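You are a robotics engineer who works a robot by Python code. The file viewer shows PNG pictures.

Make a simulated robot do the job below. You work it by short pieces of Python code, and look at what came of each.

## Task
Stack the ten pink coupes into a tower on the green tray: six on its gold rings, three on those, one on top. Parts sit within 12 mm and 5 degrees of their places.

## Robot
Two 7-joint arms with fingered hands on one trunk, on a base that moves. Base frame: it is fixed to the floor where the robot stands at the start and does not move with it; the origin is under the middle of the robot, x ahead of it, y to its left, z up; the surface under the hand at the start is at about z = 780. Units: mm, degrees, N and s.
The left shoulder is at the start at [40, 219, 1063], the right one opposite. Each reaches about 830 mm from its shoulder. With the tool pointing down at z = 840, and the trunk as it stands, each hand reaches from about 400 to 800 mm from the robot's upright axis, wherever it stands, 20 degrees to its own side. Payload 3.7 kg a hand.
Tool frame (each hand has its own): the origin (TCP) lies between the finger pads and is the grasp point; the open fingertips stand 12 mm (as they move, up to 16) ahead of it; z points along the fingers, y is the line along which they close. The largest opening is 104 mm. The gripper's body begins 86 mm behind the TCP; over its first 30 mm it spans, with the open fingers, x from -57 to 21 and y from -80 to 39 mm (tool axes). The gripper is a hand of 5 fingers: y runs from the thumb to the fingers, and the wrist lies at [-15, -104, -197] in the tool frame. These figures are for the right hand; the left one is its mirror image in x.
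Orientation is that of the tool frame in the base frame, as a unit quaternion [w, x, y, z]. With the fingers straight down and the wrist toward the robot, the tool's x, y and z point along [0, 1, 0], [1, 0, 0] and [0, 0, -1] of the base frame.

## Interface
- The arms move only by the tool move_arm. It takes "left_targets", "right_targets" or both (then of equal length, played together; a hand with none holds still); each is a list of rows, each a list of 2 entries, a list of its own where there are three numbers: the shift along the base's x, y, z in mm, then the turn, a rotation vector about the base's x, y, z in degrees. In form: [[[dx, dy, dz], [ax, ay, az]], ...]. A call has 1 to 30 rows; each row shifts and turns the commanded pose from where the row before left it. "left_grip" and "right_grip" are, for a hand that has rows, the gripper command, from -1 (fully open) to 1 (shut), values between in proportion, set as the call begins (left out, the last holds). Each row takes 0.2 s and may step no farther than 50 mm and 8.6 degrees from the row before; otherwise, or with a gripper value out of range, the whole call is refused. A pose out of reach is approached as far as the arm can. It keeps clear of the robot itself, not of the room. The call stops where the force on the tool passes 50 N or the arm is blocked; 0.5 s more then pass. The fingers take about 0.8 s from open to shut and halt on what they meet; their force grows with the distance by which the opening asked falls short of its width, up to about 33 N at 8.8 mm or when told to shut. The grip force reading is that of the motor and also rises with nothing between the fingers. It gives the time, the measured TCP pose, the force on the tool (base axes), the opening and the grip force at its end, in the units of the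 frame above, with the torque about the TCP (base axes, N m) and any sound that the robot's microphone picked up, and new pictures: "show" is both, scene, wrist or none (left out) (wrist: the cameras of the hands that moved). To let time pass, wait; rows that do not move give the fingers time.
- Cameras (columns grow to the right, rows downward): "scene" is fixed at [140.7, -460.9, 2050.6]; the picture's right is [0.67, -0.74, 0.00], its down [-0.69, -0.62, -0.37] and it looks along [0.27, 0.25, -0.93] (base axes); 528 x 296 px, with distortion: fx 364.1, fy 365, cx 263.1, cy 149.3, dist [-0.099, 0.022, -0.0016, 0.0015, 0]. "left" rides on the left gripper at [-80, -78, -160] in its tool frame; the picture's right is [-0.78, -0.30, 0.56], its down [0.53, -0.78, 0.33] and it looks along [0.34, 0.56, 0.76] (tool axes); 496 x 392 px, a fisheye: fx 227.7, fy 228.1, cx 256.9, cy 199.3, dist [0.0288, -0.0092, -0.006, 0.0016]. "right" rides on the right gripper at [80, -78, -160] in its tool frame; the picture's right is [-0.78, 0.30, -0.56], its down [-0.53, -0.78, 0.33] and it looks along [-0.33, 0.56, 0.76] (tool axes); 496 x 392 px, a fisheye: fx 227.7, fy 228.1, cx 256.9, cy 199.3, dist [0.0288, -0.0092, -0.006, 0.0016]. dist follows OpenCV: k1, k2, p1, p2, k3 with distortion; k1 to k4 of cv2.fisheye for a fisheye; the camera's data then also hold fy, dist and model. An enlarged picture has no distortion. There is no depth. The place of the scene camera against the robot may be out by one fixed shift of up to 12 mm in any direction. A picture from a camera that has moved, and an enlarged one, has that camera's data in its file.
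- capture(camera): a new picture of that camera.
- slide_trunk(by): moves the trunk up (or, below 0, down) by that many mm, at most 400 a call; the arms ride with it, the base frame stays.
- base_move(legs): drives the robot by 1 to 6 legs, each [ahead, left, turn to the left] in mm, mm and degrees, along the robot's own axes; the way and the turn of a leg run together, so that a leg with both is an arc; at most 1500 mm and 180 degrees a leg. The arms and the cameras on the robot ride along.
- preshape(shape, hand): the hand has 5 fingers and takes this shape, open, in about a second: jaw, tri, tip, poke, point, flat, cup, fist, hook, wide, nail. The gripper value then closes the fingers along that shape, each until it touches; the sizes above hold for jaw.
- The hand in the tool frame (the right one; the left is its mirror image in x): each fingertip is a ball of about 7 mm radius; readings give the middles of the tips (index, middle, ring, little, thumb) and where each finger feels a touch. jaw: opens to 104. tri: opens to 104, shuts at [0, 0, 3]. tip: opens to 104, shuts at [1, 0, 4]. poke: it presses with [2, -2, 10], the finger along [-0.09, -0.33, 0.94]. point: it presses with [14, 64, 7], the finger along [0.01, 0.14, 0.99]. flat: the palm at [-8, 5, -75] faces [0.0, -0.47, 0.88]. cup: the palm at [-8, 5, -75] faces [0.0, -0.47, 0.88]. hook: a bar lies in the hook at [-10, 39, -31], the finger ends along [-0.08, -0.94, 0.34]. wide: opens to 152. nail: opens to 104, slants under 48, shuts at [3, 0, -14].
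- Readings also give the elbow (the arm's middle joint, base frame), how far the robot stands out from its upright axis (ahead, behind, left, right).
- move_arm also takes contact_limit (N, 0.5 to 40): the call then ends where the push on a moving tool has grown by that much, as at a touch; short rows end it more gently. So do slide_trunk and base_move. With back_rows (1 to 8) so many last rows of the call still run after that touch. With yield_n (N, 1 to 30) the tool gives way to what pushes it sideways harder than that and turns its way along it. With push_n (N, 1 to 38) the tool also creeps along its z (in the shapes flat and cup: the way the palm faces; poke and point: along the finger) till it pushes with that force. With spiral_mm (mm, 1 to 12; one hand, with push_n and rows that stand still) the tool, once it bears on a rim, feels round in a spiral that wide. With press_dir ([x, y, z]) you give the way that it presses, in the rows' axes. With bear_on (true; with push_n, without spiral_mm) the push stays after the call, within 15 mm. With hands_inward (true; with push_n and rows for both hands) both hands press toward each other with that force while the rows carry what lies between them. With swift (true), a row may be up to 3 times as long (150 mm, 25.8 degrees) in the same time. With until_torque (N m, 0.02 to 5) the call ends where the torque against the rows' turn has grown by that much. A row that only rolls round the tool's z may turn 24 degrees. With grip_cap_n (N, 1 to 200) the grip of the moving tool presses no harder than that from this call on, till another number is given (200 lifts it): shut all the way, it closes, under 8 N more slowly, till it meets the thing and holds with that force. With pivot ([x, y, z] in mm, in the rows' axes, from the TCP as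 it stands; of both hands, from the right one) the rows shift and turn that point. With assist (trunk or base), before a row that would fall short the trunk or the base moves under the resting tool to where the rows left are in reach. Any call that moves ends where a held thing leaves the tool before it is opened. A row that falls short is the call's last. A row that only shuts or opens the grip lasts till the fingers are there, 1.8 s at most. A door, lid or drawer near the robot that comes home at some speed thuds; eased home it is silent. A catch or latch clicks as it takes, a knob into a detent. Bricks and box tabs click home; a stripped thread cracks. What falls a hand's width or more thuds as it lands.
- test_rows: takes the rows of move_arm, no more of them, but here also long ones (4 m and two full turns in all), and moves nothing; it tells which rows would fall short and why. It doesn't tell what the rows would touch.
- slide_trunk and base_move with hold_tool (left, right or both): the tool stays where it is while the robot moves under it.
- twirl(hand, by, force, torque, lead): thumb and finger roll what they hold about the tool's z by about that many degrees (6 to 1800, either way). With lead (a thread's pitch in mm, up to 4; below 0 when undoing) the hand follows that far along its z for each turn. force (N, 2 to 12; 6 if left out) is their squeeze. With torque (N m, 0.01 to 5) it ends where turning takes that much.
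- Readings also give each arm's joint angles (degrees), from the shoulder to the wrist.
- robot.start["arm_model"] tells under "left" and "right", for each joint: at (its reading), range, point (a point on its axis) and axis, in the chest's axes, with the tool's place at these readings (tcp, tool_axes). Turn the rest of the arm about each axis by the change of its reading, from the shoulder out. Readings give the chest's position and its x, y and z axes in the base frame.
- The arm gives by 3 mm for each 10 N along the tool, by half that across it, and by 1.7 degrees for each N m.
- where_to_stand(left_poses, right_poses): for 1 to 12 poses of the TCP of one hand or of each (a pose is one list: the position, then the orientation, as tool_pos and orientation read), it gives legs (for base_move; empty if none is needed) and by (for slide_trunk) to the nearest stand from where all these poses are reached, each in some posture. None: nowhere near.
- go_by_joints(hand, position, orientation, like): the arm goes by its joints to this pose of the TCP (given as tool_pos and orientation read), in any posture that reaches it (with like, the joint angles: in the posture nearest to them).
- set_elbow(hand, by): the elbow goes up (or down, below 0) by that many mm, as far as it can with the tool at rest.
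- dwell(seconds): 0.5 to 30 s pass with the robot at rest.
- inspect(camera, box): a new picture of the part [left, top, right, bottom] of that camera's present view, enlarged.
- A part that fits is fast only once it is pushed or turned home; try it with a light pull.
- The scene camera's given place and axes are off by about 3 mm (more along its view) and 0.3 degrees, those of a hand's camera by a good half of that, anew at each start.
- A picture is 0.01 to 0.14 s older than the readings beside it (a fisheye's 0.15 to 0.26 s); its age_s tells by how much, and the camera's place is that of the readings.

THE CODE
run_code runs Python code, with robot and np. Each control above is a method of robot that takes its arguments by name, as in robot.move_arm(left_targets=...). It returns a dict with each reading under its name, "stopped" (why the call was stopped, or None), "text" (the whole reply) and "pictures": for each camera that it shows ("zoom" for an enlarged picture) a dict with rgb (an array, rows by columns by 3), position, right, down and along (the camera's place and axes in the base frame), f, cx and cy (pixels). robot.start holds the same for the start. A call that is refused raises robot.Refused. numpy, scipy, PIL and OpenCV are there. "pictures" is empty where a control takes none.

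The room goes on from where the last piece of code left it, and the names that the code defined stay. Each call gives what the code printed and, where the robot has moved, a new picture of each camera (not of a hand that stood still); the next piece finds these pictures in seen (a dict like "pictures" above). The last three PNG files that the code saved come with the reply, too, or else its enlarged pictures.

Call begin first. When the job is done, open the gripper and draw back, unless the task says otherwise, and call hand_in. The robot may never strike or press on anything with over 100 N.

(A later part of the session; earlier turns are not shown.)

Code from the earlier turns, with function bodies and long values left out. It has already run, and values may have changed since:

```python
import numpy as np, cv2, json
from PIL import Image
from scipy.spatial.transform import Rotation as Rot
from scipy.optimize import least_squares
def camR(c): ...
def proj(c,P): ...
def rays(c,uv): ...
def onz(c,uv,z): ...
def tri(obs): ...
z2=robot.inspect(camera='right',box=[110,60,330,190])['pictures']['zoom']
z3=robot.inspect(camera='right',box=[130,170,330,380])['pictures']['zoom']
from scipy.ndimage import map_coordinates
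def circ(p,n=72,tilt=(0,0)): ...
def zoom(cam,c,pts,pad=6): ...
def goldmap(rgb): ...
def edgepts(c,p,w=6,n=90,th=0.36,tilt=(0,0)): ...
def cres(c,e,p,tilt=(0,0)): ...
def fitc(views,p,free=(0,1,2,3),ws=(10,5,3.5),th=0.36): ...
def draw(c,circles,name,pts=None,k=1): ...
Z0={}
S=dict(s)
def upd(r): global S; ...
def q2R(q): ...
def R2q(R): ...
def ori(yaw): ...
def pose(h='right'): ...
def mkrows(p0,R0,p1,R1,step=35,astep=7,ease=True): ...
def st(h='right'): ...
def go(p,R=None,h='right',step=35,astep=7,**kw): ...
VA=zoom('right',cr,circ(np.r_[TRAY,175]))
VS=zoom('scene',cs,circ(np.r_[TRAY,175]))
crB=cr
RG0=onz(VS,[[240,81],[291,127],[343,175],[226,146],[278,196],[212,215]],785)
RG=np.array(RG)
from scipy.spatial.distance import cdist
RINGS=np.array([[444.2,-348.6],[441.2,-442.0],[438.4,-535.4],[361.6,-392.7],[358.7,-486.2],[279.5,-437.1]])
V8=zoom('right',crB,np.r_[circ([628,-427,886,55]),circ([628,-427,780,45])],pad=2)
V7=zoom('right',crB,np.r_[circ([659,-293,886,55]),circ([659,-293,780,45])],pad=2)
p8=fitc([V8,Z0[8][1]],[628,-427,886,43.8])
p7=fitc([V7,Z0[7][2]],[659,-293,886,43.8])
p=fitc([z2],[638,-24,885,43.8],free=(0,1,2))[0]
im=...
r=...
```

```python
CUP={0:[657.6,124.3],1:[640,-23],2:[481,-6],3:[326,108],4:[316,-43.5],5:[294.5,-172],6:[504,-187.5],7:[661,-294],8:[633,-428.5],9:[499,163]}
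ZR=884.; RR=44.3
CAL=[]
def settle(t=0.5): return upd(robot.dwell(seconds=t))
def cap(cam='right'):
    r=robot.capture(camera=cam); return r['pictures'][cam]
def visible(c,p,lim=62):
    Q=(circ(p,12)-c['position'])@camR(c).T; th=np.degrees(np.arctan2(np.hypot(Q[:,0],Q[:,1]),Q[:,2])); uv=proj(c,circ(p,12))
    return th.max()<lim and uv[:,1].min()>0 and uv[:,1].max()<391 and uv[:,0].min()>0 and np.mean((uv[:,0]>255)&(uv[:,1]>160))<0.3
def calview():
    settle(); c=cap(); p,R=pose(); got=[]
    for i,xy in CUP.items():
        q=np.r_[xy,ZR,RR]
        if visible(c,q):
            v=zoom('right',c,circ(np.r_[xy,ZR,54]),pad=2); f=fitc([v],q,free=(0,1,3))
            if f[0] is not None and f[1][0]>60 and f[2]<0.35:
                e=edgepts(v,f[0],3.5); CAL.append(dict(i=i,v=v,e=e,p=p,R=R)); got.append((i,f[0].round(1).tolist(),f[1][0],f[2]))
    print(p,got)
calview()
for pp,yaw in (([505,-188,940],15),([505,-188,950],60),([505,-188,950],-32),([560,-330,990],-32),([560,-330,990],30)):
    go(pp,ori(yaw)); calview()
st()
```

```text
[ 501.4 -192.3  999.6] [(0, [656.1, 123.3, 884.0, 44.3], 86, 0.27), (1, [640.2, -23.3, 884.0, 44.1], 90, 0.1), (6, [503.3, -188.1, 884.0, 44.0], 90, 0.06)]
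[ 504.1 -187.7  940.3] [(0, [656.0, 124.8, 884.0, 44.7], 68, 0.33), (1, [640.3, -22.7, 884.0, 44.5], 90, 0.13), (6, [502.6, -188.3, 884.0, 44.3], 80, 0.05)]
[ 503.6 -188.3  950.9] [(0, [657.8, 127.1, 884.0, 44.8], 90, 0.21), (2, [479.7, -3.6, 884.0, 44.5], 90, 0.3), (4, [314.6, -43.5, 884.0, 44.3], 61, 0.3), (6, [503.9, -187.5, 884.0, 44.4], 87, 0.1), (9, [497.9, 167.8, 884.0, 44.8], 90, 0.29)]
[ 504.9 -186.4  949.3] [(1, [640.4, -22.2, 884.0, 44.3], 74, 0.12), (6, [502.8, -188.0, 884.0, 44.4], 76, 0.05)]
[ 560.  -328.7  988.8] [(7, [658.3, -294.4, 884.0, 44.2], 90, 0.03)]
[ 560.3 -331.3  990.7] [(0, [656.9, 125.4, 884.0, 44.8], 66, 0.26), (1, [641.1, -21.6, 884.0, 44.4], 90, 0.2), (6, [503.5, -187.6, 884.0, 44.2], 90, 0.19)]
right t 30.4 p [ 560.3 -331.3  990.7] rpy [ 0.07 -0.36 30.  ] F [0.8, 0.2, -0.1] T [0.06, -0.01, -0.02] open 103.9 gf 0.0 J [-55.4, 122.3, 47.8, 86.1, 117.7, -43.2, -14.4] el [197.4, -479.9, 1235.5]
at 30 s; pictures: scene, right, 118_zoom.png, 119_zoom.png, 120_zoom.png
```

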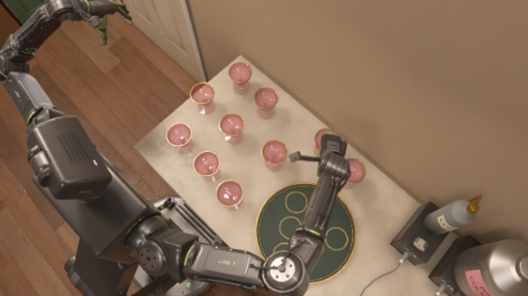

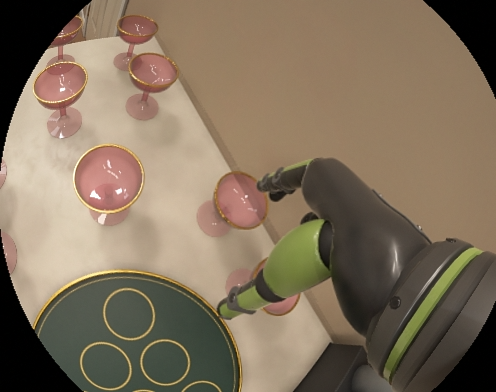

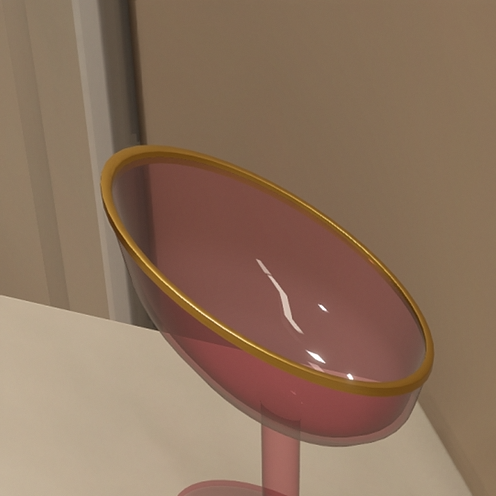

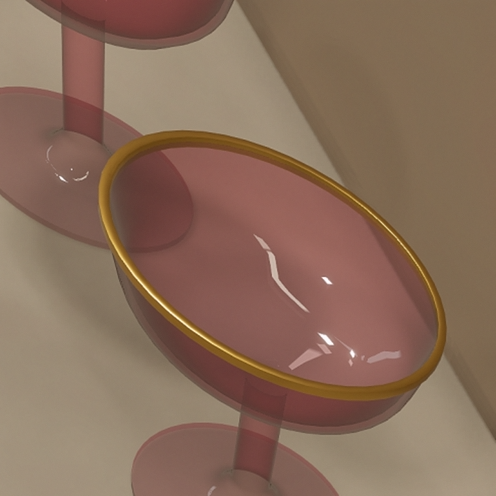

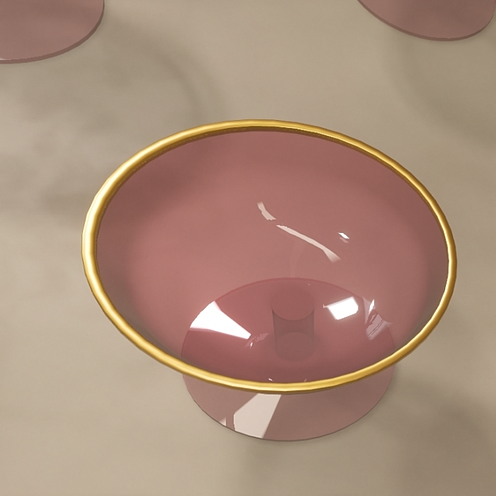

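```python
HE=np.zeros(6)
def corr(c,R,he=None):
    he=HE if he is None else he
    d=dict(c); d['position']=np.array(c['position'])+R.apply(he[:3]); Q=Rot.from_rotvec(R.apply(he[3:]),degrees=True)
    for k in('right','down','along'): d[k]=Q.apply(np.array(c[k],float))
    return d
ids=sorted({c['i'] for c in CAL})
def f(x):
    out=[x[:3]/1.7,x[3:6]/0.17]
    for c in CAL:
        k=ids.index(c['i']); v=corr(c['v'],c['R'],x[:6]); D=np.linalg.norm(np.r_[CUP[c['i']],ZR]-v['position'])
        out.append(cres(v,c['e'],[x[8+2*k],x[9+2*k],x[6],x[7]])/(0.3*D/220)/np.sqrt(len(c['e'])/4))
    return np.concatenate(out)
o=least_squares(f,np.r_[np.zeros(6),ZR,RR,np.concatenate([CUP[i] for i in ids])],loss='soft_l1',f_scale=1,diff_step=None)
print(o.x[:8],dict(zip(ids,o.x[8:].reshape(-1,2).round(1).tolist())),o.cost)
print('sd',np.sqrt(np.diag(np.linalg.inv(o.jac.T@o.jac)))[:8])
HE=o.x[:6].copy(); ZR,RR=o.x[6:8]
for k,i in enumerate(ids): CUP[i]=o.x[8+2*k:10+2*k].tolist()
def fine(p,R,h='right',tol=0.4,n=3):
    for k in range(n):
        p0,R0=pose(h)
        if np.linalg.norm(np.array(p)-p0)<tol and (R*R0.inv()).magnitude()<np.radians(0.25): break
        go(p,R,h)
def look(q,free=(0,1,2),pad=10,save=None,wait=True):
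    if wait: settle()
    c=cap(); p,R=pose(); v=corr(zoom('right',c,circ(np.r_[q[:3],q[3]+pad]),pad=2),R)
    f=fitc([v],q,free=free)
    if save and f[0] is not None: draw(v,[f[0]],save)
    return f,v
go(np.r_[CUP[6],960],ori(0)); go(np.r_[CUP[6],ZR+25],ori(0)); fine(np.r_[CUP[6],ZR+25],ori(0)); st()
f6,v=look(np.r_[CUP[6],ZR,RR],save='a.png'); print(f6, fitc([v],np.r_[CUP[6],ZR,RR],free=(0,1,3)))
```

```text
[ -0.03   1.37  -0.44   0.25   0.07  -0.05 884.62  44.17] {0: [654.9, 123.5], 1: [639.9, -22.5], 2: [479.2, -4.1], 4: [314.5, -43.5], 6: [503.2, -187.5], 7: [658.4, -294.0], 9: [496.8, 165.5]} 52.20460507802799
sd [0.43 0.4  1.78 0.06 0.06 0.08 1.83 0.08]
right t 35.1 p [ 502.5 -186.8  908.8] rpy [ 0.    0.   -0.16] F [-0.5, -0.8, 0.7] T [-0.01, 0.0, 0.0] open 103.9 gf 0.1 J [-57.1, 141.0, 40.2, 115.7, 57.2, -46.3, 91.7] el [259.8, -410.6, 1266.1]
(array([ 503.17, -187.79,  884.47,   44.17]), [63], 0.04) (array([ 503.1 , -187.72,  884.62,   44.13]), [63], 0.04)
at 36 s; pictures: scene, right, a.png
```

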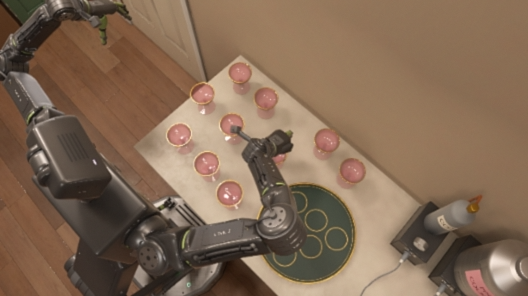

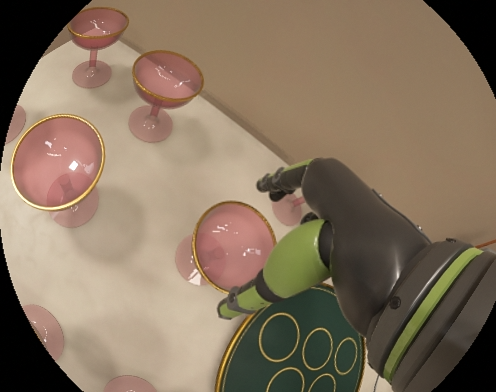

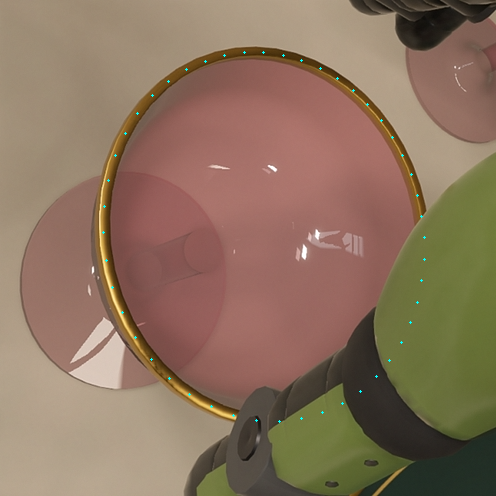

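```python
Z3=[[0,0,0],[0,0,0]]
tgt=np.r_[f6[0][:2],ZR-6]
fine(np.r_[tgt[:2],ZR+22],ori(0))
r=go(tgt,ori(0),step=10,contact_limit=2.5); st(); print(S['right_fingertips'])
print([l for l in r['text'].split('\n') if 'touch' in l])
f,v=look(np.r_[CUP[6],ZR,RR],pad=25,save='a.png'); print(f)
```

```text
right t 38.7 p [ 503.4 -186.6  880.3] rpy [-0.08  0.08 -0.08] F [-0.6, 0.2, -1.6] T [0.0, -0.01, 0.0] open 103.9 gf 0.0 J [-61.8, 141.6, 40.1, 114.5, 51.7, -46.0, 95.5] el [273.1, -404.1, 1249.5]
[[9.1, 59.6, 2.8], [-9.0, 59.5, 3.2], [-25.4, -7.2, -55.1], [-36.8, -8.1, -61.7], [0.4, -58.9, 1.9]]
[]
(array([ 502.17, -188.12,  884.6 ,   44.17]), [54], 0.04)
at 39 s; pictures: scene, right, a.png
```

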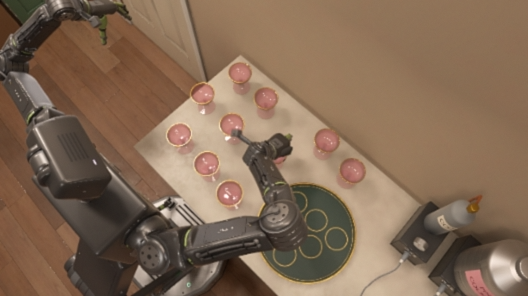

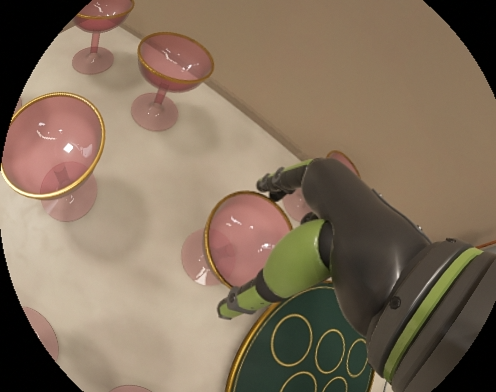

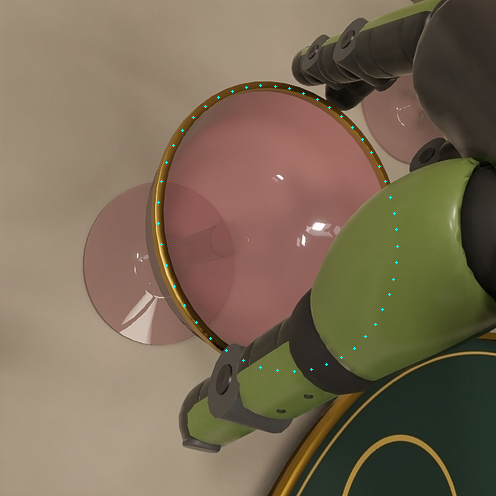

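```python
p,R=pose(); tips=p+R.apply(np.array(S['right_fingertips']))
pts=np.r_[tips,p+R.apply([[0,-59,-k] for k in (10,20,30,40)]),p+R.apply([[9,59,-k] for k in (10,20,30,40)])]
draw(v,[f[0]],'a.png',pts=pts,k=2)
print(proj(v,tips))
cl=cap('left'); print(proj(cl,p))
```

```text
[[308.66  62.7 ]
 [344.28  89.63]
 [466.67 244.88]
 [516.94 264.8 ]
 [208.61 407.81]]
[[542.04 101.44]]
at 39 s; pictures: a.png
```

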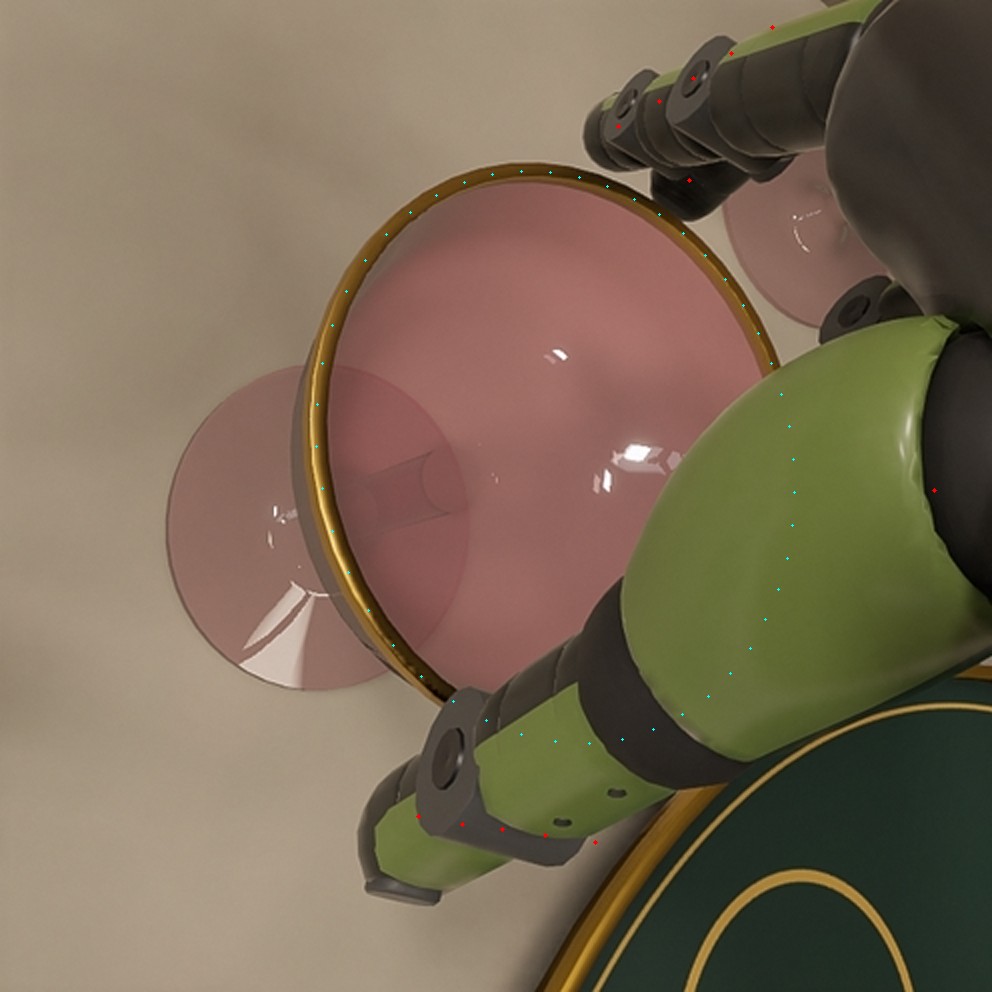

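```python
def ontool(v,uv,x,p,R):
    d=R.inv().apply(rays(v,uv)); o=R.inv().apply(v['position']-p); t=(x-o[0])/d[:,0]; return o+d*t[:,None]
print('joint',ontool(v,np.array([[447,758]])/2,9,p,R))
print('inner edge',ontool(v,np.array([[358,835],[362,810],[375,780],[412,757],[490,690],[540,660],[580,635],[620,580]])/2,0,p,R))
print('outer edge',ontool(v,np.array([[366,890],[435,903],[510,858],[555,865],[670,795],[750,760]])/2,0,p,R))
print('index joints',ontool(v,np.array([[627,103],[697,78]])/2,17,p,R))
print('index inner',ontool(v,np.array([[585,135],[595,160],[620,171],[680,168],[780,157],[825,147]])/2,9,p,R))
```

```text
joint [[  9.   -54.16 -18.06]]
inner edge [[  0.   -62.35  18.73]
 [  0.   -59.06  20.58]
 [  0.   -54.84  20.06]
 [  0.   -51.35  10.74]
 [  0.   -42.09  -5.45]
 [  0.   -38.35 -16.22]
 [  0.   -35.42 -24.19]
 [  0.   -28.53 -29.68]]
outer edge [[  0.   -68.66   9.8 ]
 [  0.   -68.15 -10.09]
 [  0.   -61.91 -24.08]
 [  0.   -61.84 -33.81]
 [  0.   -53.73 -51.11]
 [  0.   -49.99 -62.28]]
index joints [[ 17.    49.16 -15.84]
 [ 17.    42.8  -37.19]]
index inner [[  9.    64.03  16.27]
 [  9.    53.11   6.94]
 [  9.    44.79  -5.29]
 [  9.    35.8  -26.14]
 [  9.    25.5  -52.56]
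 [  9.    22.73 -61.95]]
at 39 s; pictures: none, as the robot has not moved
```

```python
def fitT(v,p,tilt=(0,0),ws=(6,3.5)):
    x=np.r_[p[:3],tilt]
    for w in ws:
        e=edgepts(v,np.r_[x[:3],RR],w,n=180,tilt=x[3:])
        o=least_squares(lambda x:cres(v,e,np.r_[x[:3],RR],x[3:]),x,loss='cauchy',f_scale=0.2); x=o.x
    return x,len(e),np.median(np.abs(o.fun))
def footpts(v,q,rim,w=4,n=120):
    f=v['rgb'].astype(float); G=(f[...,0]-f[...,1])/(f.sum(2)+30)*3
    G=cv2.GaussianBlur(G,(0,0),0.8)
    P=circ(q,n); cen=np.r_[q[:3]]; out=[]; H,W=G.shape
    poly=proj(v,circ(np.r_[rim[:2],rim[2]-6,RR+4.5])).astype(np.float32); poly2=proj(v,circ(np.r_[rim[:3],RR+4.5])).astype(np.float32)
    t=np.arange(-w,w+.01,.2)
    for a in P:
        u=(a-cen)/q[3]; L=proj(v,a+t[:,None]*u)
        if L.min()<0 or L[:,0].max()>W-1 or L[:,1].max()>H-1: continue
        if any(cv2.pointPolygonTest(pl,(float(L[k,0]),float(L[k,1])),False)>=0 for k in (0,-1) for pl in (poly,poly2)): continue
        g=map_coordinates(G,[L[:,1],L[:,0]],order=1); d=-np.gradient(g); i=d.argmax()
        if 2<i<len(t)-3 and g[:3].mean()-g[-3:].mean()>0.05:
            ww=np.maximum(d[i-2:i+3],0); out.append((L[i-2:i+3]*ww[:,None]).sum(0)/ww.sum())
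    return np.array(out).reshape(-1,2)
def fitfoot(v,q,rim,free=(0,1)):
    q=np.array(q,float); free=list(free)
    for w in (7,4,2.5):
        e=footpts(v,q,rim,w)
        if len(e)<10: return None,0,0
        def f(x):
            k=q.copy(); k[free]=x; return cres(v,e,k)
        o=least_squares(f,q[free],loss='cauchy',f_scale=0.3); q[free]=o.x
    return q,len(e),round(float(np.median(np.abs(o.fun))),2)
print('before',fitT(v,f[0]),fitfoot(v,np.r_[f[0][:2],f[0][2]-102,35],f[0],free=(0,1,3)),fitfoot(v,np.r_[f[0][:2],f[0][2]-102,35],f[0],free=(2,3)))
fine(np.r_[f[0][:2],ZR-6],ori(0)); r=settle(1); F0=np.array(r['right_mean force']); print(F0); st()
r=upd(robot.move_arm(right_targets=[Z3],right_grip=1,grip_cap_n=7)); st(); print(r['text'])
f,v=look(np.r_[CUP[6],ZR,RR],pad=25,save='a.png'); print(f); st(); print(S['right_mean force'],S['right_fingertips'])
print('after',fitT(v,f[0]),fitfoot(v,np.r_[f[0][:2],f[0][2]-102,35],f[0],free=(0,1,3)))
```

```text
before (array([ 502.  , -188.04,  884.97,   -0.  ,   -0.  ]), 109, np.float64(0.03860631264359907)) (array([ 501.32, -187.48,  782.6 ,   34.94]), 48, 0.08) (array([ 502.17, -188.12,  780.14,   35.27]), 49, 0.12)
[-0.02  0.14  0.15]
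right t 42.3 p [ 500.5 -187.7  877. ] rpy [-0.08 -0.41 -0.16] F [0.7, 0.7, 0.2] T [0.01, 0.0, -0.02] open 103.9 gf 0.1 J [-62.3, 141.1, 40.1, 115.4, 49.6, -46.7, 96.8] el [272.5, -410.3, 1244.6]
right t 43.6 p [ 500.4 -187.8  876.6] rpy [-0.08 -0.41  0.  ] F [-0.8, 1.1, 0.4] T [0.03, 0.0, -0.02] open 81.0 gf 7.3 J [-62.3, 141.1, 40.1, 115.4, 49.5, -46.7, 96.8] el [272.5, -410.3, 1244.6]
t: 43.6
left_tool_pos: [400.6, 422.1, 1121.5]
left_orientation: [0.002, 0.644, 0.765, 0.0]
left_ft_force: [0.7, -0.5, -0.6]
left_mean force: [-0.27, -0.18, -0.19]
left_ft_torque: [0.02, -0.02, 0.02]
left_opening: 103.5
left_gripper_force: 0.0
left_shape: jaw
left_fingertips: [[-5.8, 58.4, 3.2], [11.3, 58.4, 3.9], [27.2, 60.3, -0.6], [43.4, 57.1, -19.5], [-0.3, -58.1, 1.8]]
left_joint angles: [105.1, 86.4, -69.2, 113.9, 83.3, -92.3, 35.2]
left_elbow: [72.0, 534.6, 1159.3]
right_tool_pos: [500.4, -187.8, 876.6]
right_orientation: [0.003, 0.707, 0.707, 0.002]
right_ft_force: [-0.8, 1.1, 0.4]
right_mean force: [0.19, 0.15, -0.04]
right_ft_torque: [0.03, 0.0, -0.02]
right_opening: 81.0
right_gripper_force: 7.3
right_shape: tri
right_fingertips: [[9.1, 49.5, 3.6], [-9.4, 48.7, 4.5], [-25.5, -6.8, -56.8], [-35.6, -7.8, -63.4], [0.3, -45.8, 3.4]]
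right_touch: [[9.0, 45.0, -8.0], [-7.2, 43.6, 3.3], -, -, [1.0, -41.6, -8.3]]
right_joint angles: [-62.3, 141.1, 40.1, 115.4, 49.5, -46.7, 96.8]
right_elbow: [272.5, -410.3, 1244.6]
right joints allow a turn about the tool's z of: [20.0, -30.0]
trunk travel left (down, up): [-380.0, 91.0]
robot x, y, heading: [-3.4, -1.6, 0.2]
stands out: [574.0, 357.0, 600.0, 484.0]
chest position: [1.9, 1.5, 1141.6]
chest axes: [[1.0, 0.0, -0.0014], [0.0, 1.0, -0.0009], [0.0014, 0.0009, 1.0]]
(array([ 502.69, -186.15,  884.23,   44.17]), [55], 0.08)
right t 44.1 p [ 500.6 -187.8  876.7] rpy [-0.08 -0.41 -0.16] F [-0.3, 0.2, 0.4] T [0.0, -0.05, 0.04] open 80.6 gf 7.0 J [-62.3, 141.1, 40.1, 115.4, 49.5, -46.8, 96.9] el [272.5, -410.3, 1244.6]
[0.0, 0.09, 0.09] [[9.1, 49.5, 3.6], [-8.5, 47.5, 4.0], [-24.9, -7.5, -61.3], [-35.6, -8.3, -67.5], [0.3, -45.8, 3.4]]
after (array([ 502.2 , -185.92,  885.2 ,   -0.01,    0.  ]), 108, np.float64(0.05219028741366979)) (array([ 501.16, -185.64,  782.23,   35.08]), 59, 0.09)
at 44 s; pictures: scene, right, a.png
```

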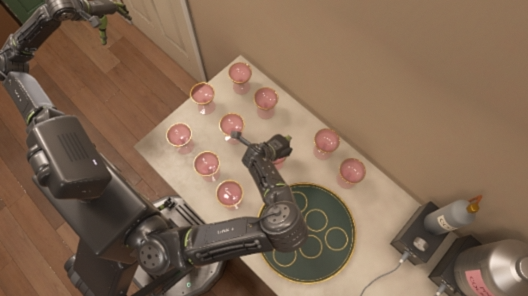

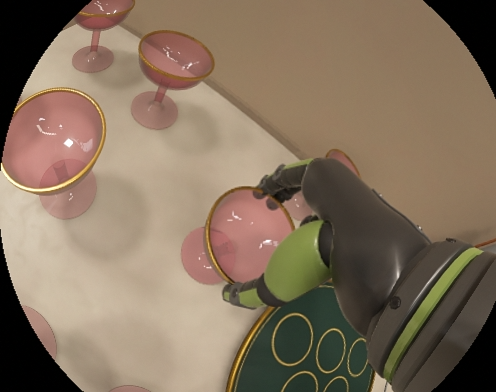

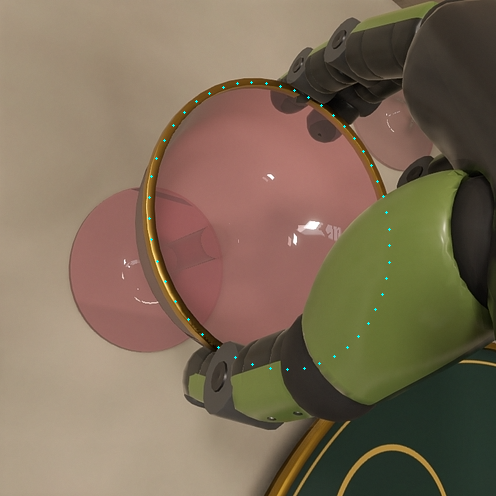

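```python
HC=102.3; RF=35.05
def inhand(guess=None,save='a.png',wait=0.6):
    if wait: settle(wait)
    p,R=pose(); c=cap()
    g=p+R.apply([0,0,-8] if guess is None else guess)
    v=corr(zoom('right',c,np.r_[circ(np.r_[g,RR+12]),circ(np.r_[g-[0,0,HC],RF+22])],pad=2),R)
    f=fitc([v],np.r_[g,RR],free=(0,1,2))
    x,n,res=fitT(v,f[0])
    nrm=np.array([-x[3],-x[4],1.]); nrm/=np.linalg.norm(nrm)
    rim=x[:3]
    ft=fitfoot(v,np.r_[rim-HC*nrm,RF],rim)
    out=dict(rim=rim,n=nrm,v=v,foot=None if ft[0] is None else ft[0][:3],rimT=R.inv().apply(rim-p),nT=R.inv().apply(nrm),p=p,R=R)
    tl=np.degrees(nrm[:2]); tf=None if ft[0] is None else np.degrees((rim-ft[0][:3])[:2]/HC)
    out['lean']=tl; out['leanf']=tf
    print(' rim',rim,'inT',out['rimT'],'n',n,'res',round(res,2),'lean(rim)',tl,'lean(foot)',tf,ft[1:],'Fm',S['right_mean force'],'open',S['right_opening'])
    if save: draw(v,[f[0]]+([] if ft[0] is None else [ft[0]]),save)
    return out
def rel(d,a=(0,0,0),n=1,**kw):
    return upd(robot.move_arm(right_targets=[[(np.array(d,float)/n).tolist(),(np.array(a,float)/n).tolist()]]*n,**kw))
rel([0,0,25],n=4); I=inhand(); st(); print(S.get('right_touch'),S['right_fingertips'])
settle(2); I=inhand()
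```

```text
rim [ 501.63 -186.49  909.74] inT [ 2.    3.18 -8.52] n 107 res 0.05 lean(rim) [ 0.58 -0.01] lean(foot) [ 0.57 -0.22] (59, 0.1) Fm [-0.13, -0.29, -1.12] open 81.8
right t 45.9 p [ 498.5 -188.5  901.2] rpy [-0.08 -0.41 -0.16] F [0.1, 0.1, -1.7] T [-0.01, 0.02, 0.0] open 81.8 gf 6.9 J [-58.0, 140.7, 40.0, 116.7, 54.2, -47.0, 93.9] el [264.6, -410.2, 1262.7]
[[9.2, 45.2, -7.2], [-8.0, 43.5, 3.3], None, None, [1.1, -42.1, -7.8]] [[9.1, 49.5, 3.6], [-8.5, 47.5, 4.0], [-25.6, -3.3, -66.3], [-37.0, -6.1, -71.5], [0.3, -45.8, 3.4]]
 rim [ 501.56 -186.73  909.85] inT [ 1.76  3.12 -8.63] n 109 res 0.06 lean(rim) [0.82 0.01] lean(foot) [ 0.88 -0.19] (59, 0.1) Fm [0.03, -0.16, -1.62] open 80.0
at 49 s; pictures: scene, right, a.png
```

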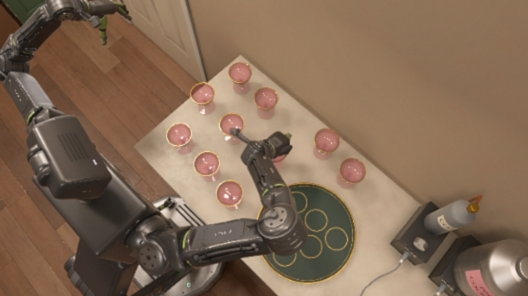

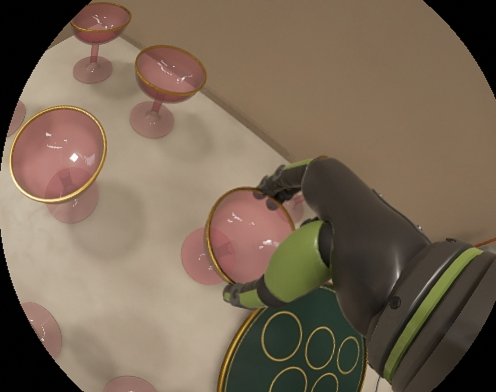

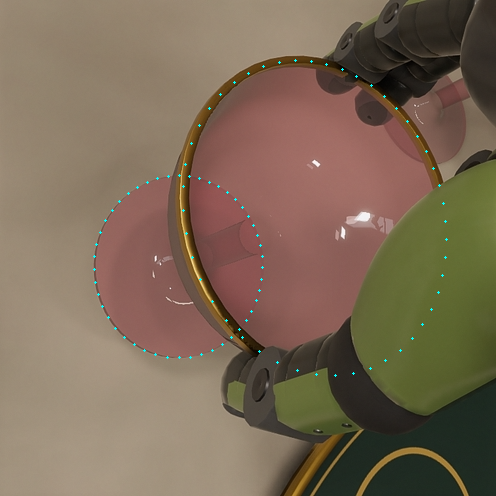

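```python
p,R=pose(); go([p[0],p[1],1020],ori(0),step=25); st()
def plan(way,h='right',step=35,astep=7):
    p0,R0=pose(h); rows=[]
    for p,R in way:
        rows+=mkrows(p0,R0,p,R,step,astep); p0=np.array(p,float); R0=R
    return rows
def test(way,h='right'):
    rows=plan(way,h,step=49,astep=8.5)
    if len(rows)>30:
        p0,R0=pose(h); rows=[]
        for p,R in way:
            rows+=mkrows(p0,R0,p,R,100,17,ease=False); p0=np.array(p,float); R0=R
    return robot.test_rows(**{h+'_targets':rows})['text'].split(h+' fingertips')[0].strip()[:420]
for k,yaws in ((0,(0,)),(3,(-32,-50)),(1,(28,88)),(4,(-32,)),(2,(28,)),(5,(0,72,88,-75))):
    for y in yaws: print(k,y,test([(np.r_[RINGS[k],1020],ori(y)),(np.r_[RINGS[k],880],ori(y))]))
```

```text
right t 50.2 p [ 498.6 -189.7 1019.4] rpy [-0.08  0.24 -0.  ] F [0.9, -0.3, -1.7] T [0.0, -0.04, -0.01] open 80.0 gf 7.2 J [-44.1, 137.3, 46.9, 115.0, 79.6, -53.9, 73.1] el [219.9, -424.2, 1306.6]
0 0 every row is in reach
3 -32 every row is in reach
3 -50 every row is in reach
1 28 every row is in reach
1 88 every row is in reach
4 -32 every row is in reach
2 28 every row is in reach
5 0 every row is in reach
5 72 every row is in reach
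5 88 every row is in reach
5 -75 every row is in reach
at 50 s; pictures: scene, right
```

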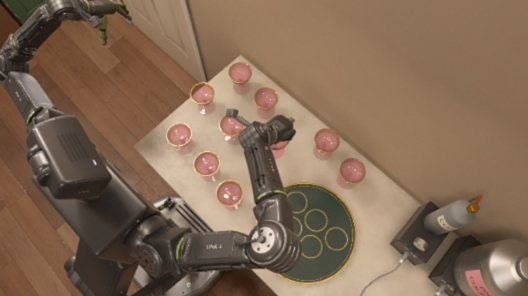

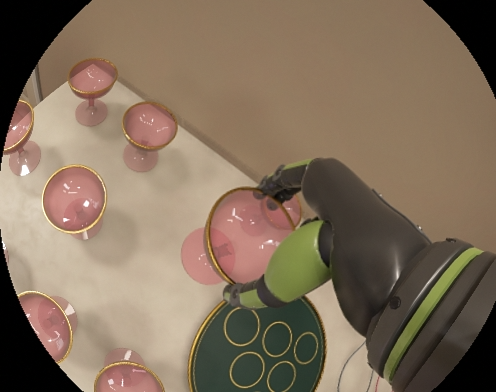

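```python
_gold=goldmap
def ringmap(rgb):
    f=rgb.astype(float); return (f[...,0]-f[...,2])/150
def fitring(views,p,free=(0,1,3),ws=(6,4)):
    global goldmap
    goldmap=ringmap
    try: return fitc(views,p,free=free,ws=ws,th=0.3)
    finally: goldmap=_gold
settle(); c=cap(); p,R=pose()
RV=[]
for k,g in enumerate(RINGS):
    v=corr(zoom('right',c,circ(np.r_[g,786,46]),pad=2),R); RV.append(v)
    vb=corr(crB,ori(0)); va=corr(VA,ori(0))
    a=fitring([v,va,vb],np.r_[g,786,37.9],free=(0,1,2,3))
    print(k,a,'| single',fitring([v],np.r_[g,787,37.9]))
```

```text
0 (array([ 442.46, -347.69,  788.37,   37.67]), [79, 90, 87], 0.27) | single (array([ 442.47, -348.6 ,  787.  ,   37.81]), [79], 0.03)
1 (array([ 439.77, -440.42,  788.51,   37.6 ]), [90, 90, 90], 0.26) | single (array([ 439.79, -441.8 ,  787.  ,   37.77]), [90], 0.02)
2 (array([ 437.23, -533.08,  788.85,   37.64]), [90, 32, 90], 0.25) | single (array([ 437.11, -535.03,  787.  ,   37.81]), [90], 0.02)
3 (array([ 360.58, -391.83,  788.74,   37.67]), [90, 90, 90], 0.22) | single (array([ 360.24, -393.17,  787.  ,   37.88]), [90], 0.01)
4 (array([ 358.06, -484.55,  788.66,   37.62]), [90, 36, 90], 0.22) | single (array([ 357.65, -486.11,  787.  ,   37.78]), [90], 0.02)
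5 (array([ 278.98, -435.99,  788.52,   37.61]), [36, 83, 90], 0.27) | single (array([ 278.29, -437.41,  787.  ,   37.8 ]), [36], 0.02)
at 51 s; pictures: scene, 176_zoom.png, 177_zoom.png, 178_zoom.png
```

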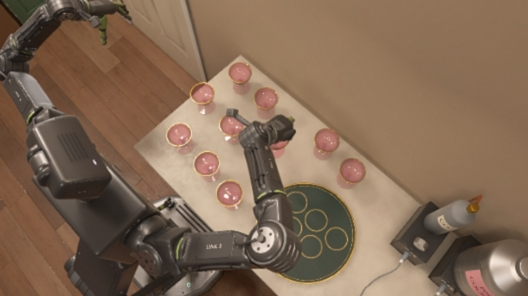

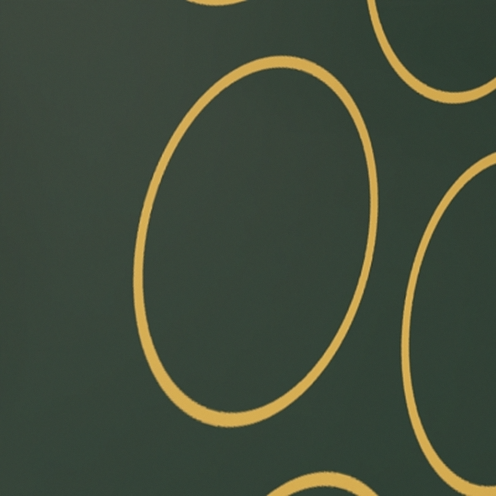

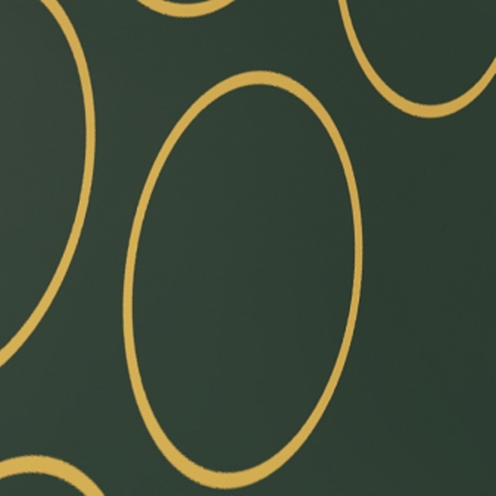

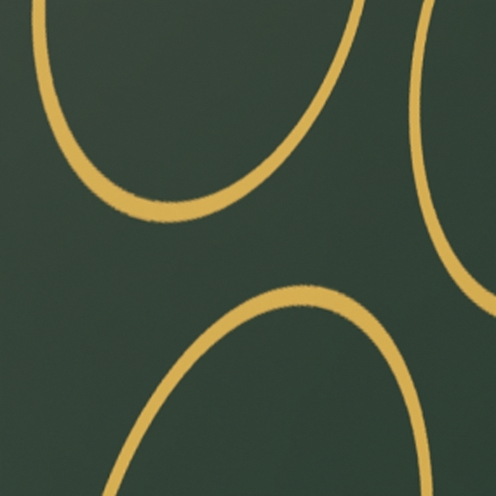

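```python
RINGS=np.array([[442.5,-347.7],[439.8,-440.5],[437.1,-533.3],[360.6,-391.9],[358.0,-484.6],[278.8,-436.0]]); ZT=788.5
CEN=RINGS.mean(0); T1=CEN+(RINGS-CEN)*1.02; print(CEN,T1)
def run(way,step=30,astep=6,**kw):
    rows=plan(way,'right',step,astep)
    while rows:
        r=upd(robot.move_arm(right_targets=rows[:30],**kw)); rows=rows[30:]
        if r['stopped']: raise RuntimeError(r['text'])
    return r
def tcp_for(I,rim,yaw):
    R=ori(yaw); n=R.apply(I['nT']); ax=np.cross(n,[0,0,1.]); R=Rot.from_rotvec(ax)*R
    return np.array(rim)-R.apply(I['rimT']),R
def align(I,rim,tol=0.5,n=3,save='a.png'):
    for k in range(n+1):
        I=inhand(I['rimT'],save=save)
        lean=I['lean'] if I['leanf'] is None or np.abs(I['lean']-I['leanf']).max()>1.0 else (I['lean']+I['leanf'])/2
        d=np.array(rim)-I['rim']
        if k==n or (np.linalg.norm(d[:2])<tol and np.linalg.norm(lean)<0.5): break
        a=np.array([lean[1],-lean[0],0]) if np.linalg.norm(lean)>0.35 else np.zeros(3)
        d[2]=0 if abs(d[2])<2 else d[2]
        d=d-np.cross(np.radians(a),I['rim']-I['p'])
        rel(d,a,n=2)
    return I
Z1=ZR+8
pt,Rt=tcp_for(I,np.r_[T1[0],Z1+10],0)
run([(np.r_[pt[:2],1020],Rt),(pt,Rt)],step=28); I=align(I,np.r_[T1[0],Z1+10]); st()
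print('ring',fitring([I['v']],np.r_[RINGS[0],ZT,37.65],free=(0,1)))
```

```text
[ 386.13 -439.  ] [[ 443.63 -345.87]
 [ 440.87 -440.53]
 [ 438.12 -535.19]
 [ 360.09 -390.96]
 [ 357.44 -485.51]
 [ 276.65 -435.94]]
 rim [ 442.5  -346.76  900.71] inT [-0.37  1.36 -7.58] n 104 res 0.08 lean(rim) [ 0.43 -0.58] lean(foot) [ 2.19 -2.87] (44, 0.29) Fm [-0.27, -0.22, -1.74] open 81.4
 rim [ 445.22 -345.52  899.43] inT [ 0.1   1.43 -7.8 ] n 106 res 0.09 lean(rim) [-0.5  -0.07] lean(foot) [-0.28  0.52] (51, 0.11) Fm [-0.01, 0.18, -1.67] open 81.9
 rim [ 443.56 -343.67  906.39] inT [  2.07   0.6  -10.79] n 103 res 0.08 lean(rim) [0.64 0.  ] lean(foot) [ 2.96 -2.44] (38, 0.21) Fm [0.35, -0.12, -1.52] open 78.7
 rim [ 443.91 -347.23  900.27] inT [-1.08  1.8  -8.61] n 105 res 0.07 lean(rim) [-0.37  0.01] lean(foot) [ 2.32 -3.31] (37, 0.21) Fm [0.22, 0.05, -1.27] open 78.6
right t 59.1 p [ 442.4 -346.2  891.6] rpy [-0.32 -1.94  0.01] F [0.0, 0.1, -1.3] T [-0.01, 0.01, 0.0] open 78.6 gf 7.3 J [-44.9, 103.1, 27.5, 122.7, 51.9, -44.6, 61.3] el [109.8, -525.3, 1188.8]
ring (array([ 442.47, -347.29,  788.5 ,   37.65]), [82], 0.07)
at 59 s; pictures: scene, right, a.png
```

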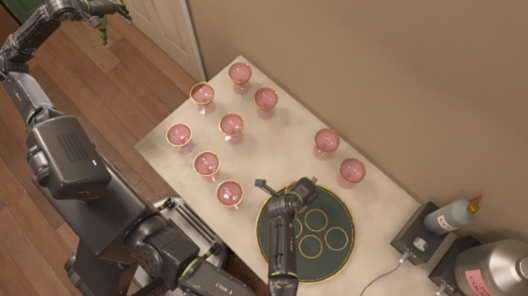

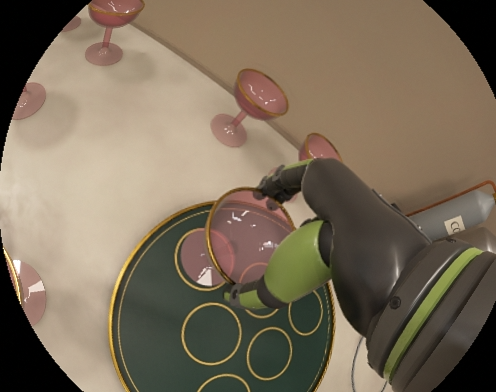

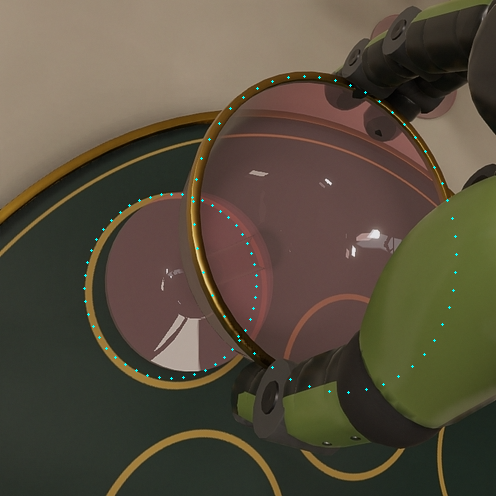

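```python
ims=[]
for k in range(6):
    I=inhand(I['rimT'],save=None,wait=0.5); print('     ',S['right_fingertips'],S['right_gripper_force'],S['right_tool_pos'],S['right_orientation'])
    ims.append(robot.inspect(camera='right',box=[170,165,320,315])['pictures']['zoom']['rgb'])
Image.fromarray(np.vstack([np.hstack(ims[:3]),np.hstack(ims[3:])])).save('a.png')
```

```text
rim [ 444.25 -347.35  899.43] inT [-1.2   2.01 -7.66] n 105 res 0.07 lean(rim) [-0.41 -0.56] lean(foot) [0.01 0.08] (45, 0.11) Fm [0.34, -0.09, -1.21] open 78.6
      [[9.1, 49.0, 4.1], [-8.5, 47.5, 4.0], [-25.6, -3.3, -66.3], [-37.0, -6.1, -71.5], [-0.5, -45.7, 3.4]] 6.9 [442.5, -346.2, 891.7] [0.014, 0.707, 0.707, 0.01]
 rim [ 443.82 -347.2   900.58] inT [-1.05  1.62 -8.82] n 106 res 0.09 lean(rim) [-0.11  0.08] lean(foot) [-0.14  0.04] (46, 0.11) Fm [-0.34, -0.05, -1.26] open 78.6
      [[9.1, 49.0, 4.1], [-8.5, 47.5, 4.0], [-25.6, -3.3, -66.3], [-37.0, -6.1, -71.5], [-0.5, -45.7, 3.4]] 7.2 [442.5, -346.2, 891.7] [0.014, 0.707, 0.707, 0.01]
 rim [ 444.1  -347.3   900.15] inT [-1.15  1.88 -8.38] n 106 res 0.07 lean(rim) [-0.34  0.19] lean(foot) [ 2.4  -3.24] (35, 0.17) Fm [-0.09, 0.33, -1.5] open 78.6
      [[9.1, 49.0, 4.1], [-8.5, 47.5, 4.0], [-25.6, -3.3, -66.3], [-37.0, -6.1, -71.5], [-0.5, -45.7, 3.4]] 7.2 [442.5, -346.2, 891.7] [0.014, 0.707, 0.707, 0.01]
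 rim [ 444.67 -347.7   898.85] inT [-1.54  2.41 -7.06] n 106 res 0.08 lean(rim) [-0.82 -1.26] lean(foot) [ 2.46 -3.36] (39, 0.21) Fm [0.4, 0.1, -1.27] open 79.1
      [[8.1, 50.2, 3.9], [-8.5, 47.5, 4.0], [-25.6, -3.3, -66.3], [-37.0, -6.1, -71.5], [-0.5, -45.7, 3.4]] 7.1 [442.5, -346.2, 891.7] [0.014, 0.707, 0.707, 0.01]
 rim [ 444.71 -347.71  898.73] inT [-1.55  2.45 -6.94] n 106 res 0.07 lean(rim) [-0.8 -1.4] lean(foot) [ 2.48 -3.36] (38, 0.24) Fm [-0.39, 0.29, -1.15] open 79.1
      [[8.1, 50.2, 3.9], [-8.5, 47.5, 4.0], [-25.6, -3.3, -66.3], [-37.0, -6.1, -71.5], [-0.5, -45.7, 3.4]] 6.4 [442.5, -346.2, 891.7] [0.014, 0.707, 0.707, 0.01]
 rim [ 444.29 -347.57  899.77] inT [-1.41  2.06 -7.99] n 105 res 0.07 lean(rim) [-0.61 -0.84] lean(foot) [ 2.37 -3.36] (38, 0.24) Fm [0.06, 0.17, -1.77] open 79.1
      [[8.1, 50.2, 3.9], [-8.5, 47.5, 4.0], [-25.6, -3.3, -66.3], [-37.0, -6.1, -71.5], [-0.5, -45.7, 3.4]] 7.1 [442.5, -346.2, 891.7] [0.014, 0.707, 0.707, 0.01]
at 62 s; pictures: scene, a.png
```

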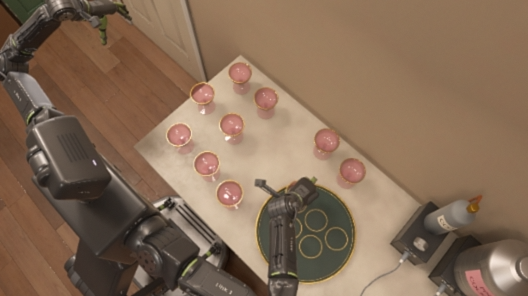

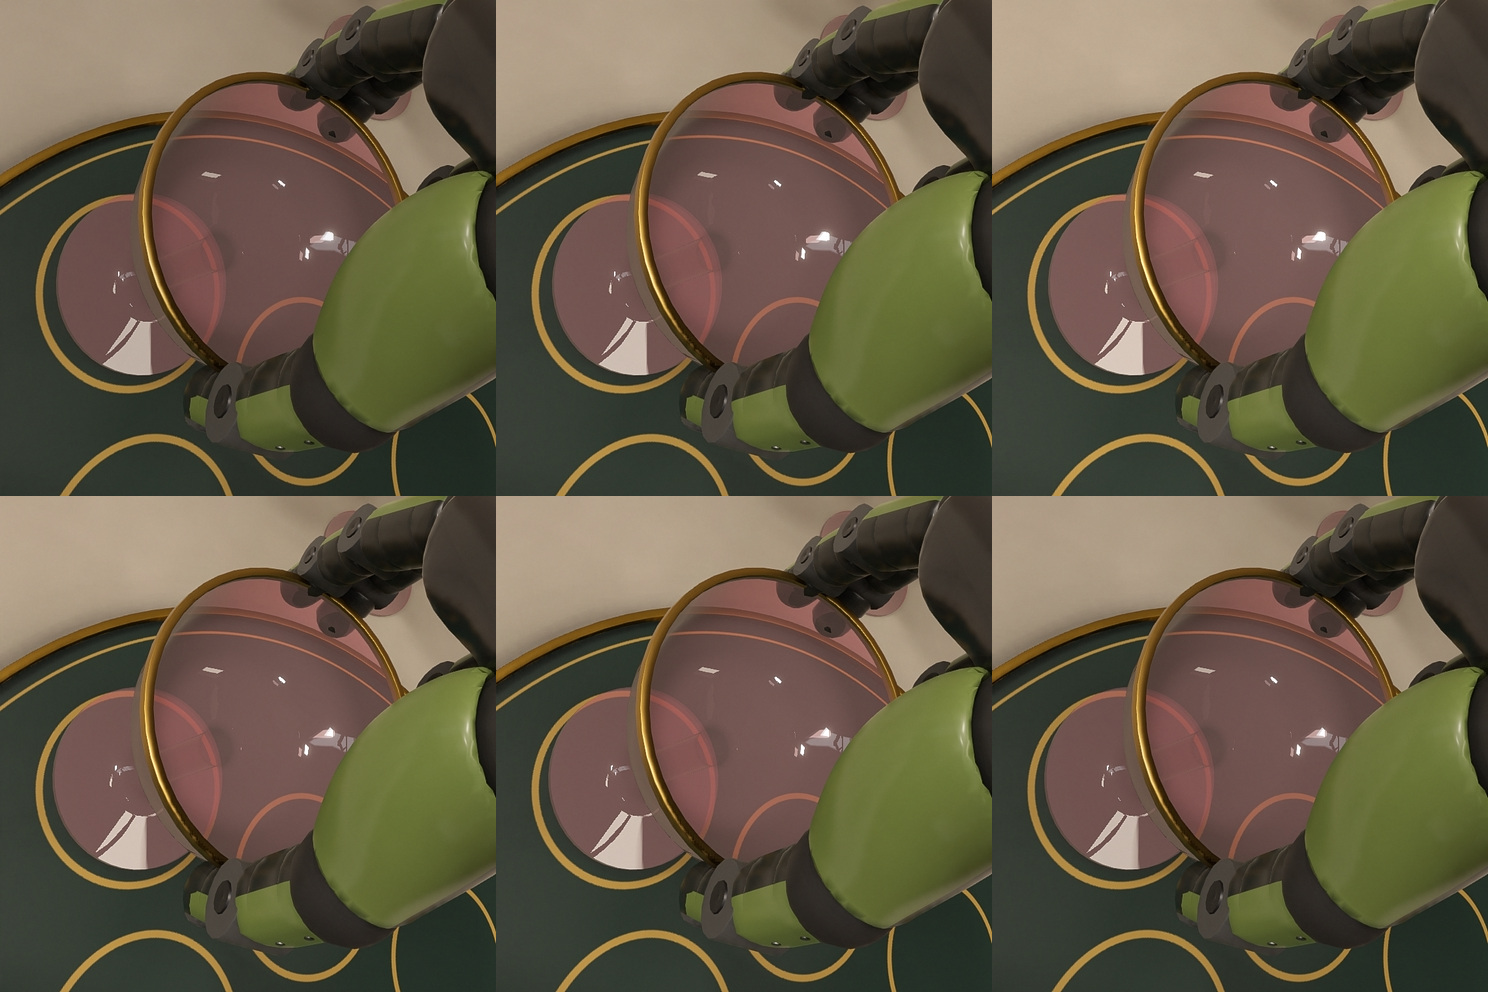

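```python
def footpts(v,q,rim,w=4,n=120,tilt=(0,0)):
    f=v['rgb'].astype(float); G=(f[...,0]+f[...,2]-2*f[...,1])/(f.sum(2)+30)*3
    G=cv2.GaussianBlur(G,(0,0),0.8)
    P=circ(q,n,tilt); cen=np.r_[q[:3]]; out=[]; H,W=G.shape
    poly=proj(v,circ(np.r_[rim[:2],rim[2]-10,RR+3])).astype(np.float32); poly2=proj(v,circ(np.r_[rim[:3],RR+4.5])).astype(np.float32)
    t=np.arange(-w,w+.01,.2)
    for a in P:
        u=(a-cen)/q[3]; L=proj(v,a+t[:,None]*u)
        if L.min()<0 or L[:,0].max()>W-1 or L[:,1].max()>H-1: continue
        if any(cv2.pointPolygonTest(pl,(float(L[k,0]),float(L[k,1])),False)>=0 for k in (0,-1) for pl in (poly,poly2)): continue
        g=map_coordinates(G,[L[:,1],L[:,0]],order=1); d=-np.gradient(g); i=d.argmax()
        if 3<i<len(t)-4 and g[i-4]-g[i+4]>0.07 and g[i-4]>0.15:
            ww=np.maximum(d[i-2:i+3],0); out.append((L[i-2:i+3]*ww[:,None]).sum(0)/ww.sum())
    return np.array(out).reshape(-1,2)
def nrm_of(x):
    n=np.array([-x[3],-x[4],1.]); return n/np.linalg.norm(n)
def fitcup(v,g,usefoot=True):
    f=fitc([v],np.r_[g,RR],free=(0,1,2)); x,n,res=fitT(v,f[0]); xr=x.copy(); nf=0; rf=None
    e=edgepts(v,np.r_[x[:3],RR],3.5,n=180,tilt=x[3:])
    if usefoot:
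        for w in (5,2.5):
            ef=footpts(v,np.r_[x[:3]-HC*nrm_of(x),RF],x[:3],w,tilt=x[3:]); nf=len(ef)
            if nf<15: break
            o=least_squares(lambda x:np.r_[cres(v,e,np.r_[x[:3],RR],x[3:]),cres(v,ef,np.r_[x[:3]-HC*nrm_of(x),RF],x[3:])],x,loss='cauchy',f_scale=0.25,x_scale=[1,1,1,.01,.01]); x=o.x
            rf=round(float(np.median(np.abs(o.fun[len(e):]))),2)
    return x,xr,len(e),round(float(res),2),nf,rf
def inhand(guess=None,save='a.png',wait=0.6,usefoot=True):
    if wait: settle(wait)
    p,R=pose(); c=cap()
    g=p+R.apply([0,2,-8] if guess is None else guess)
    v=corr(zoom('right',c,np.r_[circ(np.r_[g,RR+12]),circ(np.r_[g-[0,0,HC],RF+22])],pad=2),R)
    x,xr,n,res,nf,rf=fitcup(v,g,usefoot); nrm=nrm_of(x); rim=x[:3]
    out=dict(rim=rim,n=nrm,v=v,rimT=R.inv().apply(rim-p),nT=R.inv().apply(nrm),p=p,R=R,lean=np.degrees(nrm[:2]),leanf=None)
    print(' rim',rim,'inT',out['rimT'],'lean',out['lean'],'(rim only',np.degrees(nrm_of(xr)[:2]),')',n,res,nf,rf,'Fm',S['right_mean force'],'open',S['right_opening'])
    if save: draw(v,[np.r_[rim,RR],np.r_[rim-HC*nrm,RF]],save)
    return out
I=inhand(I['rimT']); I=inhand(I['rimT'])
I=align(I,np.r_[T1[0],Z1+5],tol=0.7,n=2)
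def touchdown(I,zrim,extra=3.5,lim=1.6):
    d=I['rim'][2]-zrim+extra; n=int(np.ceil(d/0.6)); assert n<=30
    r=rel([0,0,-d],n=n,contact_limit=lim); st()
    r=settle(0.8); print('Fm',r['right_mean force'],'z',r['right_tool_pos'][2]); return r
touchdown(I,Z1); I=inhand(I['rimT'],wait=0)
```

```text
rim [ 443.95 -347.25  900.12] inT [-1.1   1.73 -8.36] lean [-0.22 -0.45] (rim only [-0.59 -0.47] ) 106 0.09 49 0.11 Fm [-0.35, 0.57, -1.65] open 80.1
 rim [ 443.88 -347.2   900.25] inT [-1.04  1.67 -8.49] lean [-0.27 -0.48] (rim only [-0.72 -1.07] ) 106 0.08 49 0.11 Fm [0.3, -0.33, -1.3] open 80.1
 rim [ 443.93 -347.2   900.13] inT [-1.05  1.71 -8.37] lean [-0.24 -0.5 ] (rim only [-0.36 -0.56] ) 105 0.08 46 0.11 Fm [0.05, 0.1, -1.13] open 80.1
 rim [ 443.26 -345.75  896.64] inT [ 1.67  1.34 -7.23] lean [ 0.16 -0.09] (rim only [-0.26 -0.01] ) 106 0.07 47 0.09 Fm [-0.15, 0.24, -1.3] open 80.1
STOPPED: stopped in row 11 (right hand): the force on the tool changed by as much as was asked; the commanded pose now lies on the row's line, as far along as the tool got
right t 67.9 p [ 442.2 -345.7  884.1] rpy [-0.65 -1.46  0.01] F [0.1, -0.7, -0.6] T [0.01, 0.02, 0.0] open 81.8 gf 6.7 J [-46.8, 104.4, 27.5, 122.2, 50.2, -43.7, 63.4] el [114.7, -523.3, 1193.9]
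Fm [-0.34, -0.69, 0.19] z 884.1
 rim [ 444.09 -345.73  892.29] inT [-0.12  2.3  -8.13] lean [0.15 0.85] (rim only [-0.74  0.31] ) 101 0.07 16 0.09 Fm [-0.34, -0.69, 0.19] open 81.8
at 69 s; pictures: scene, right, a.png
```

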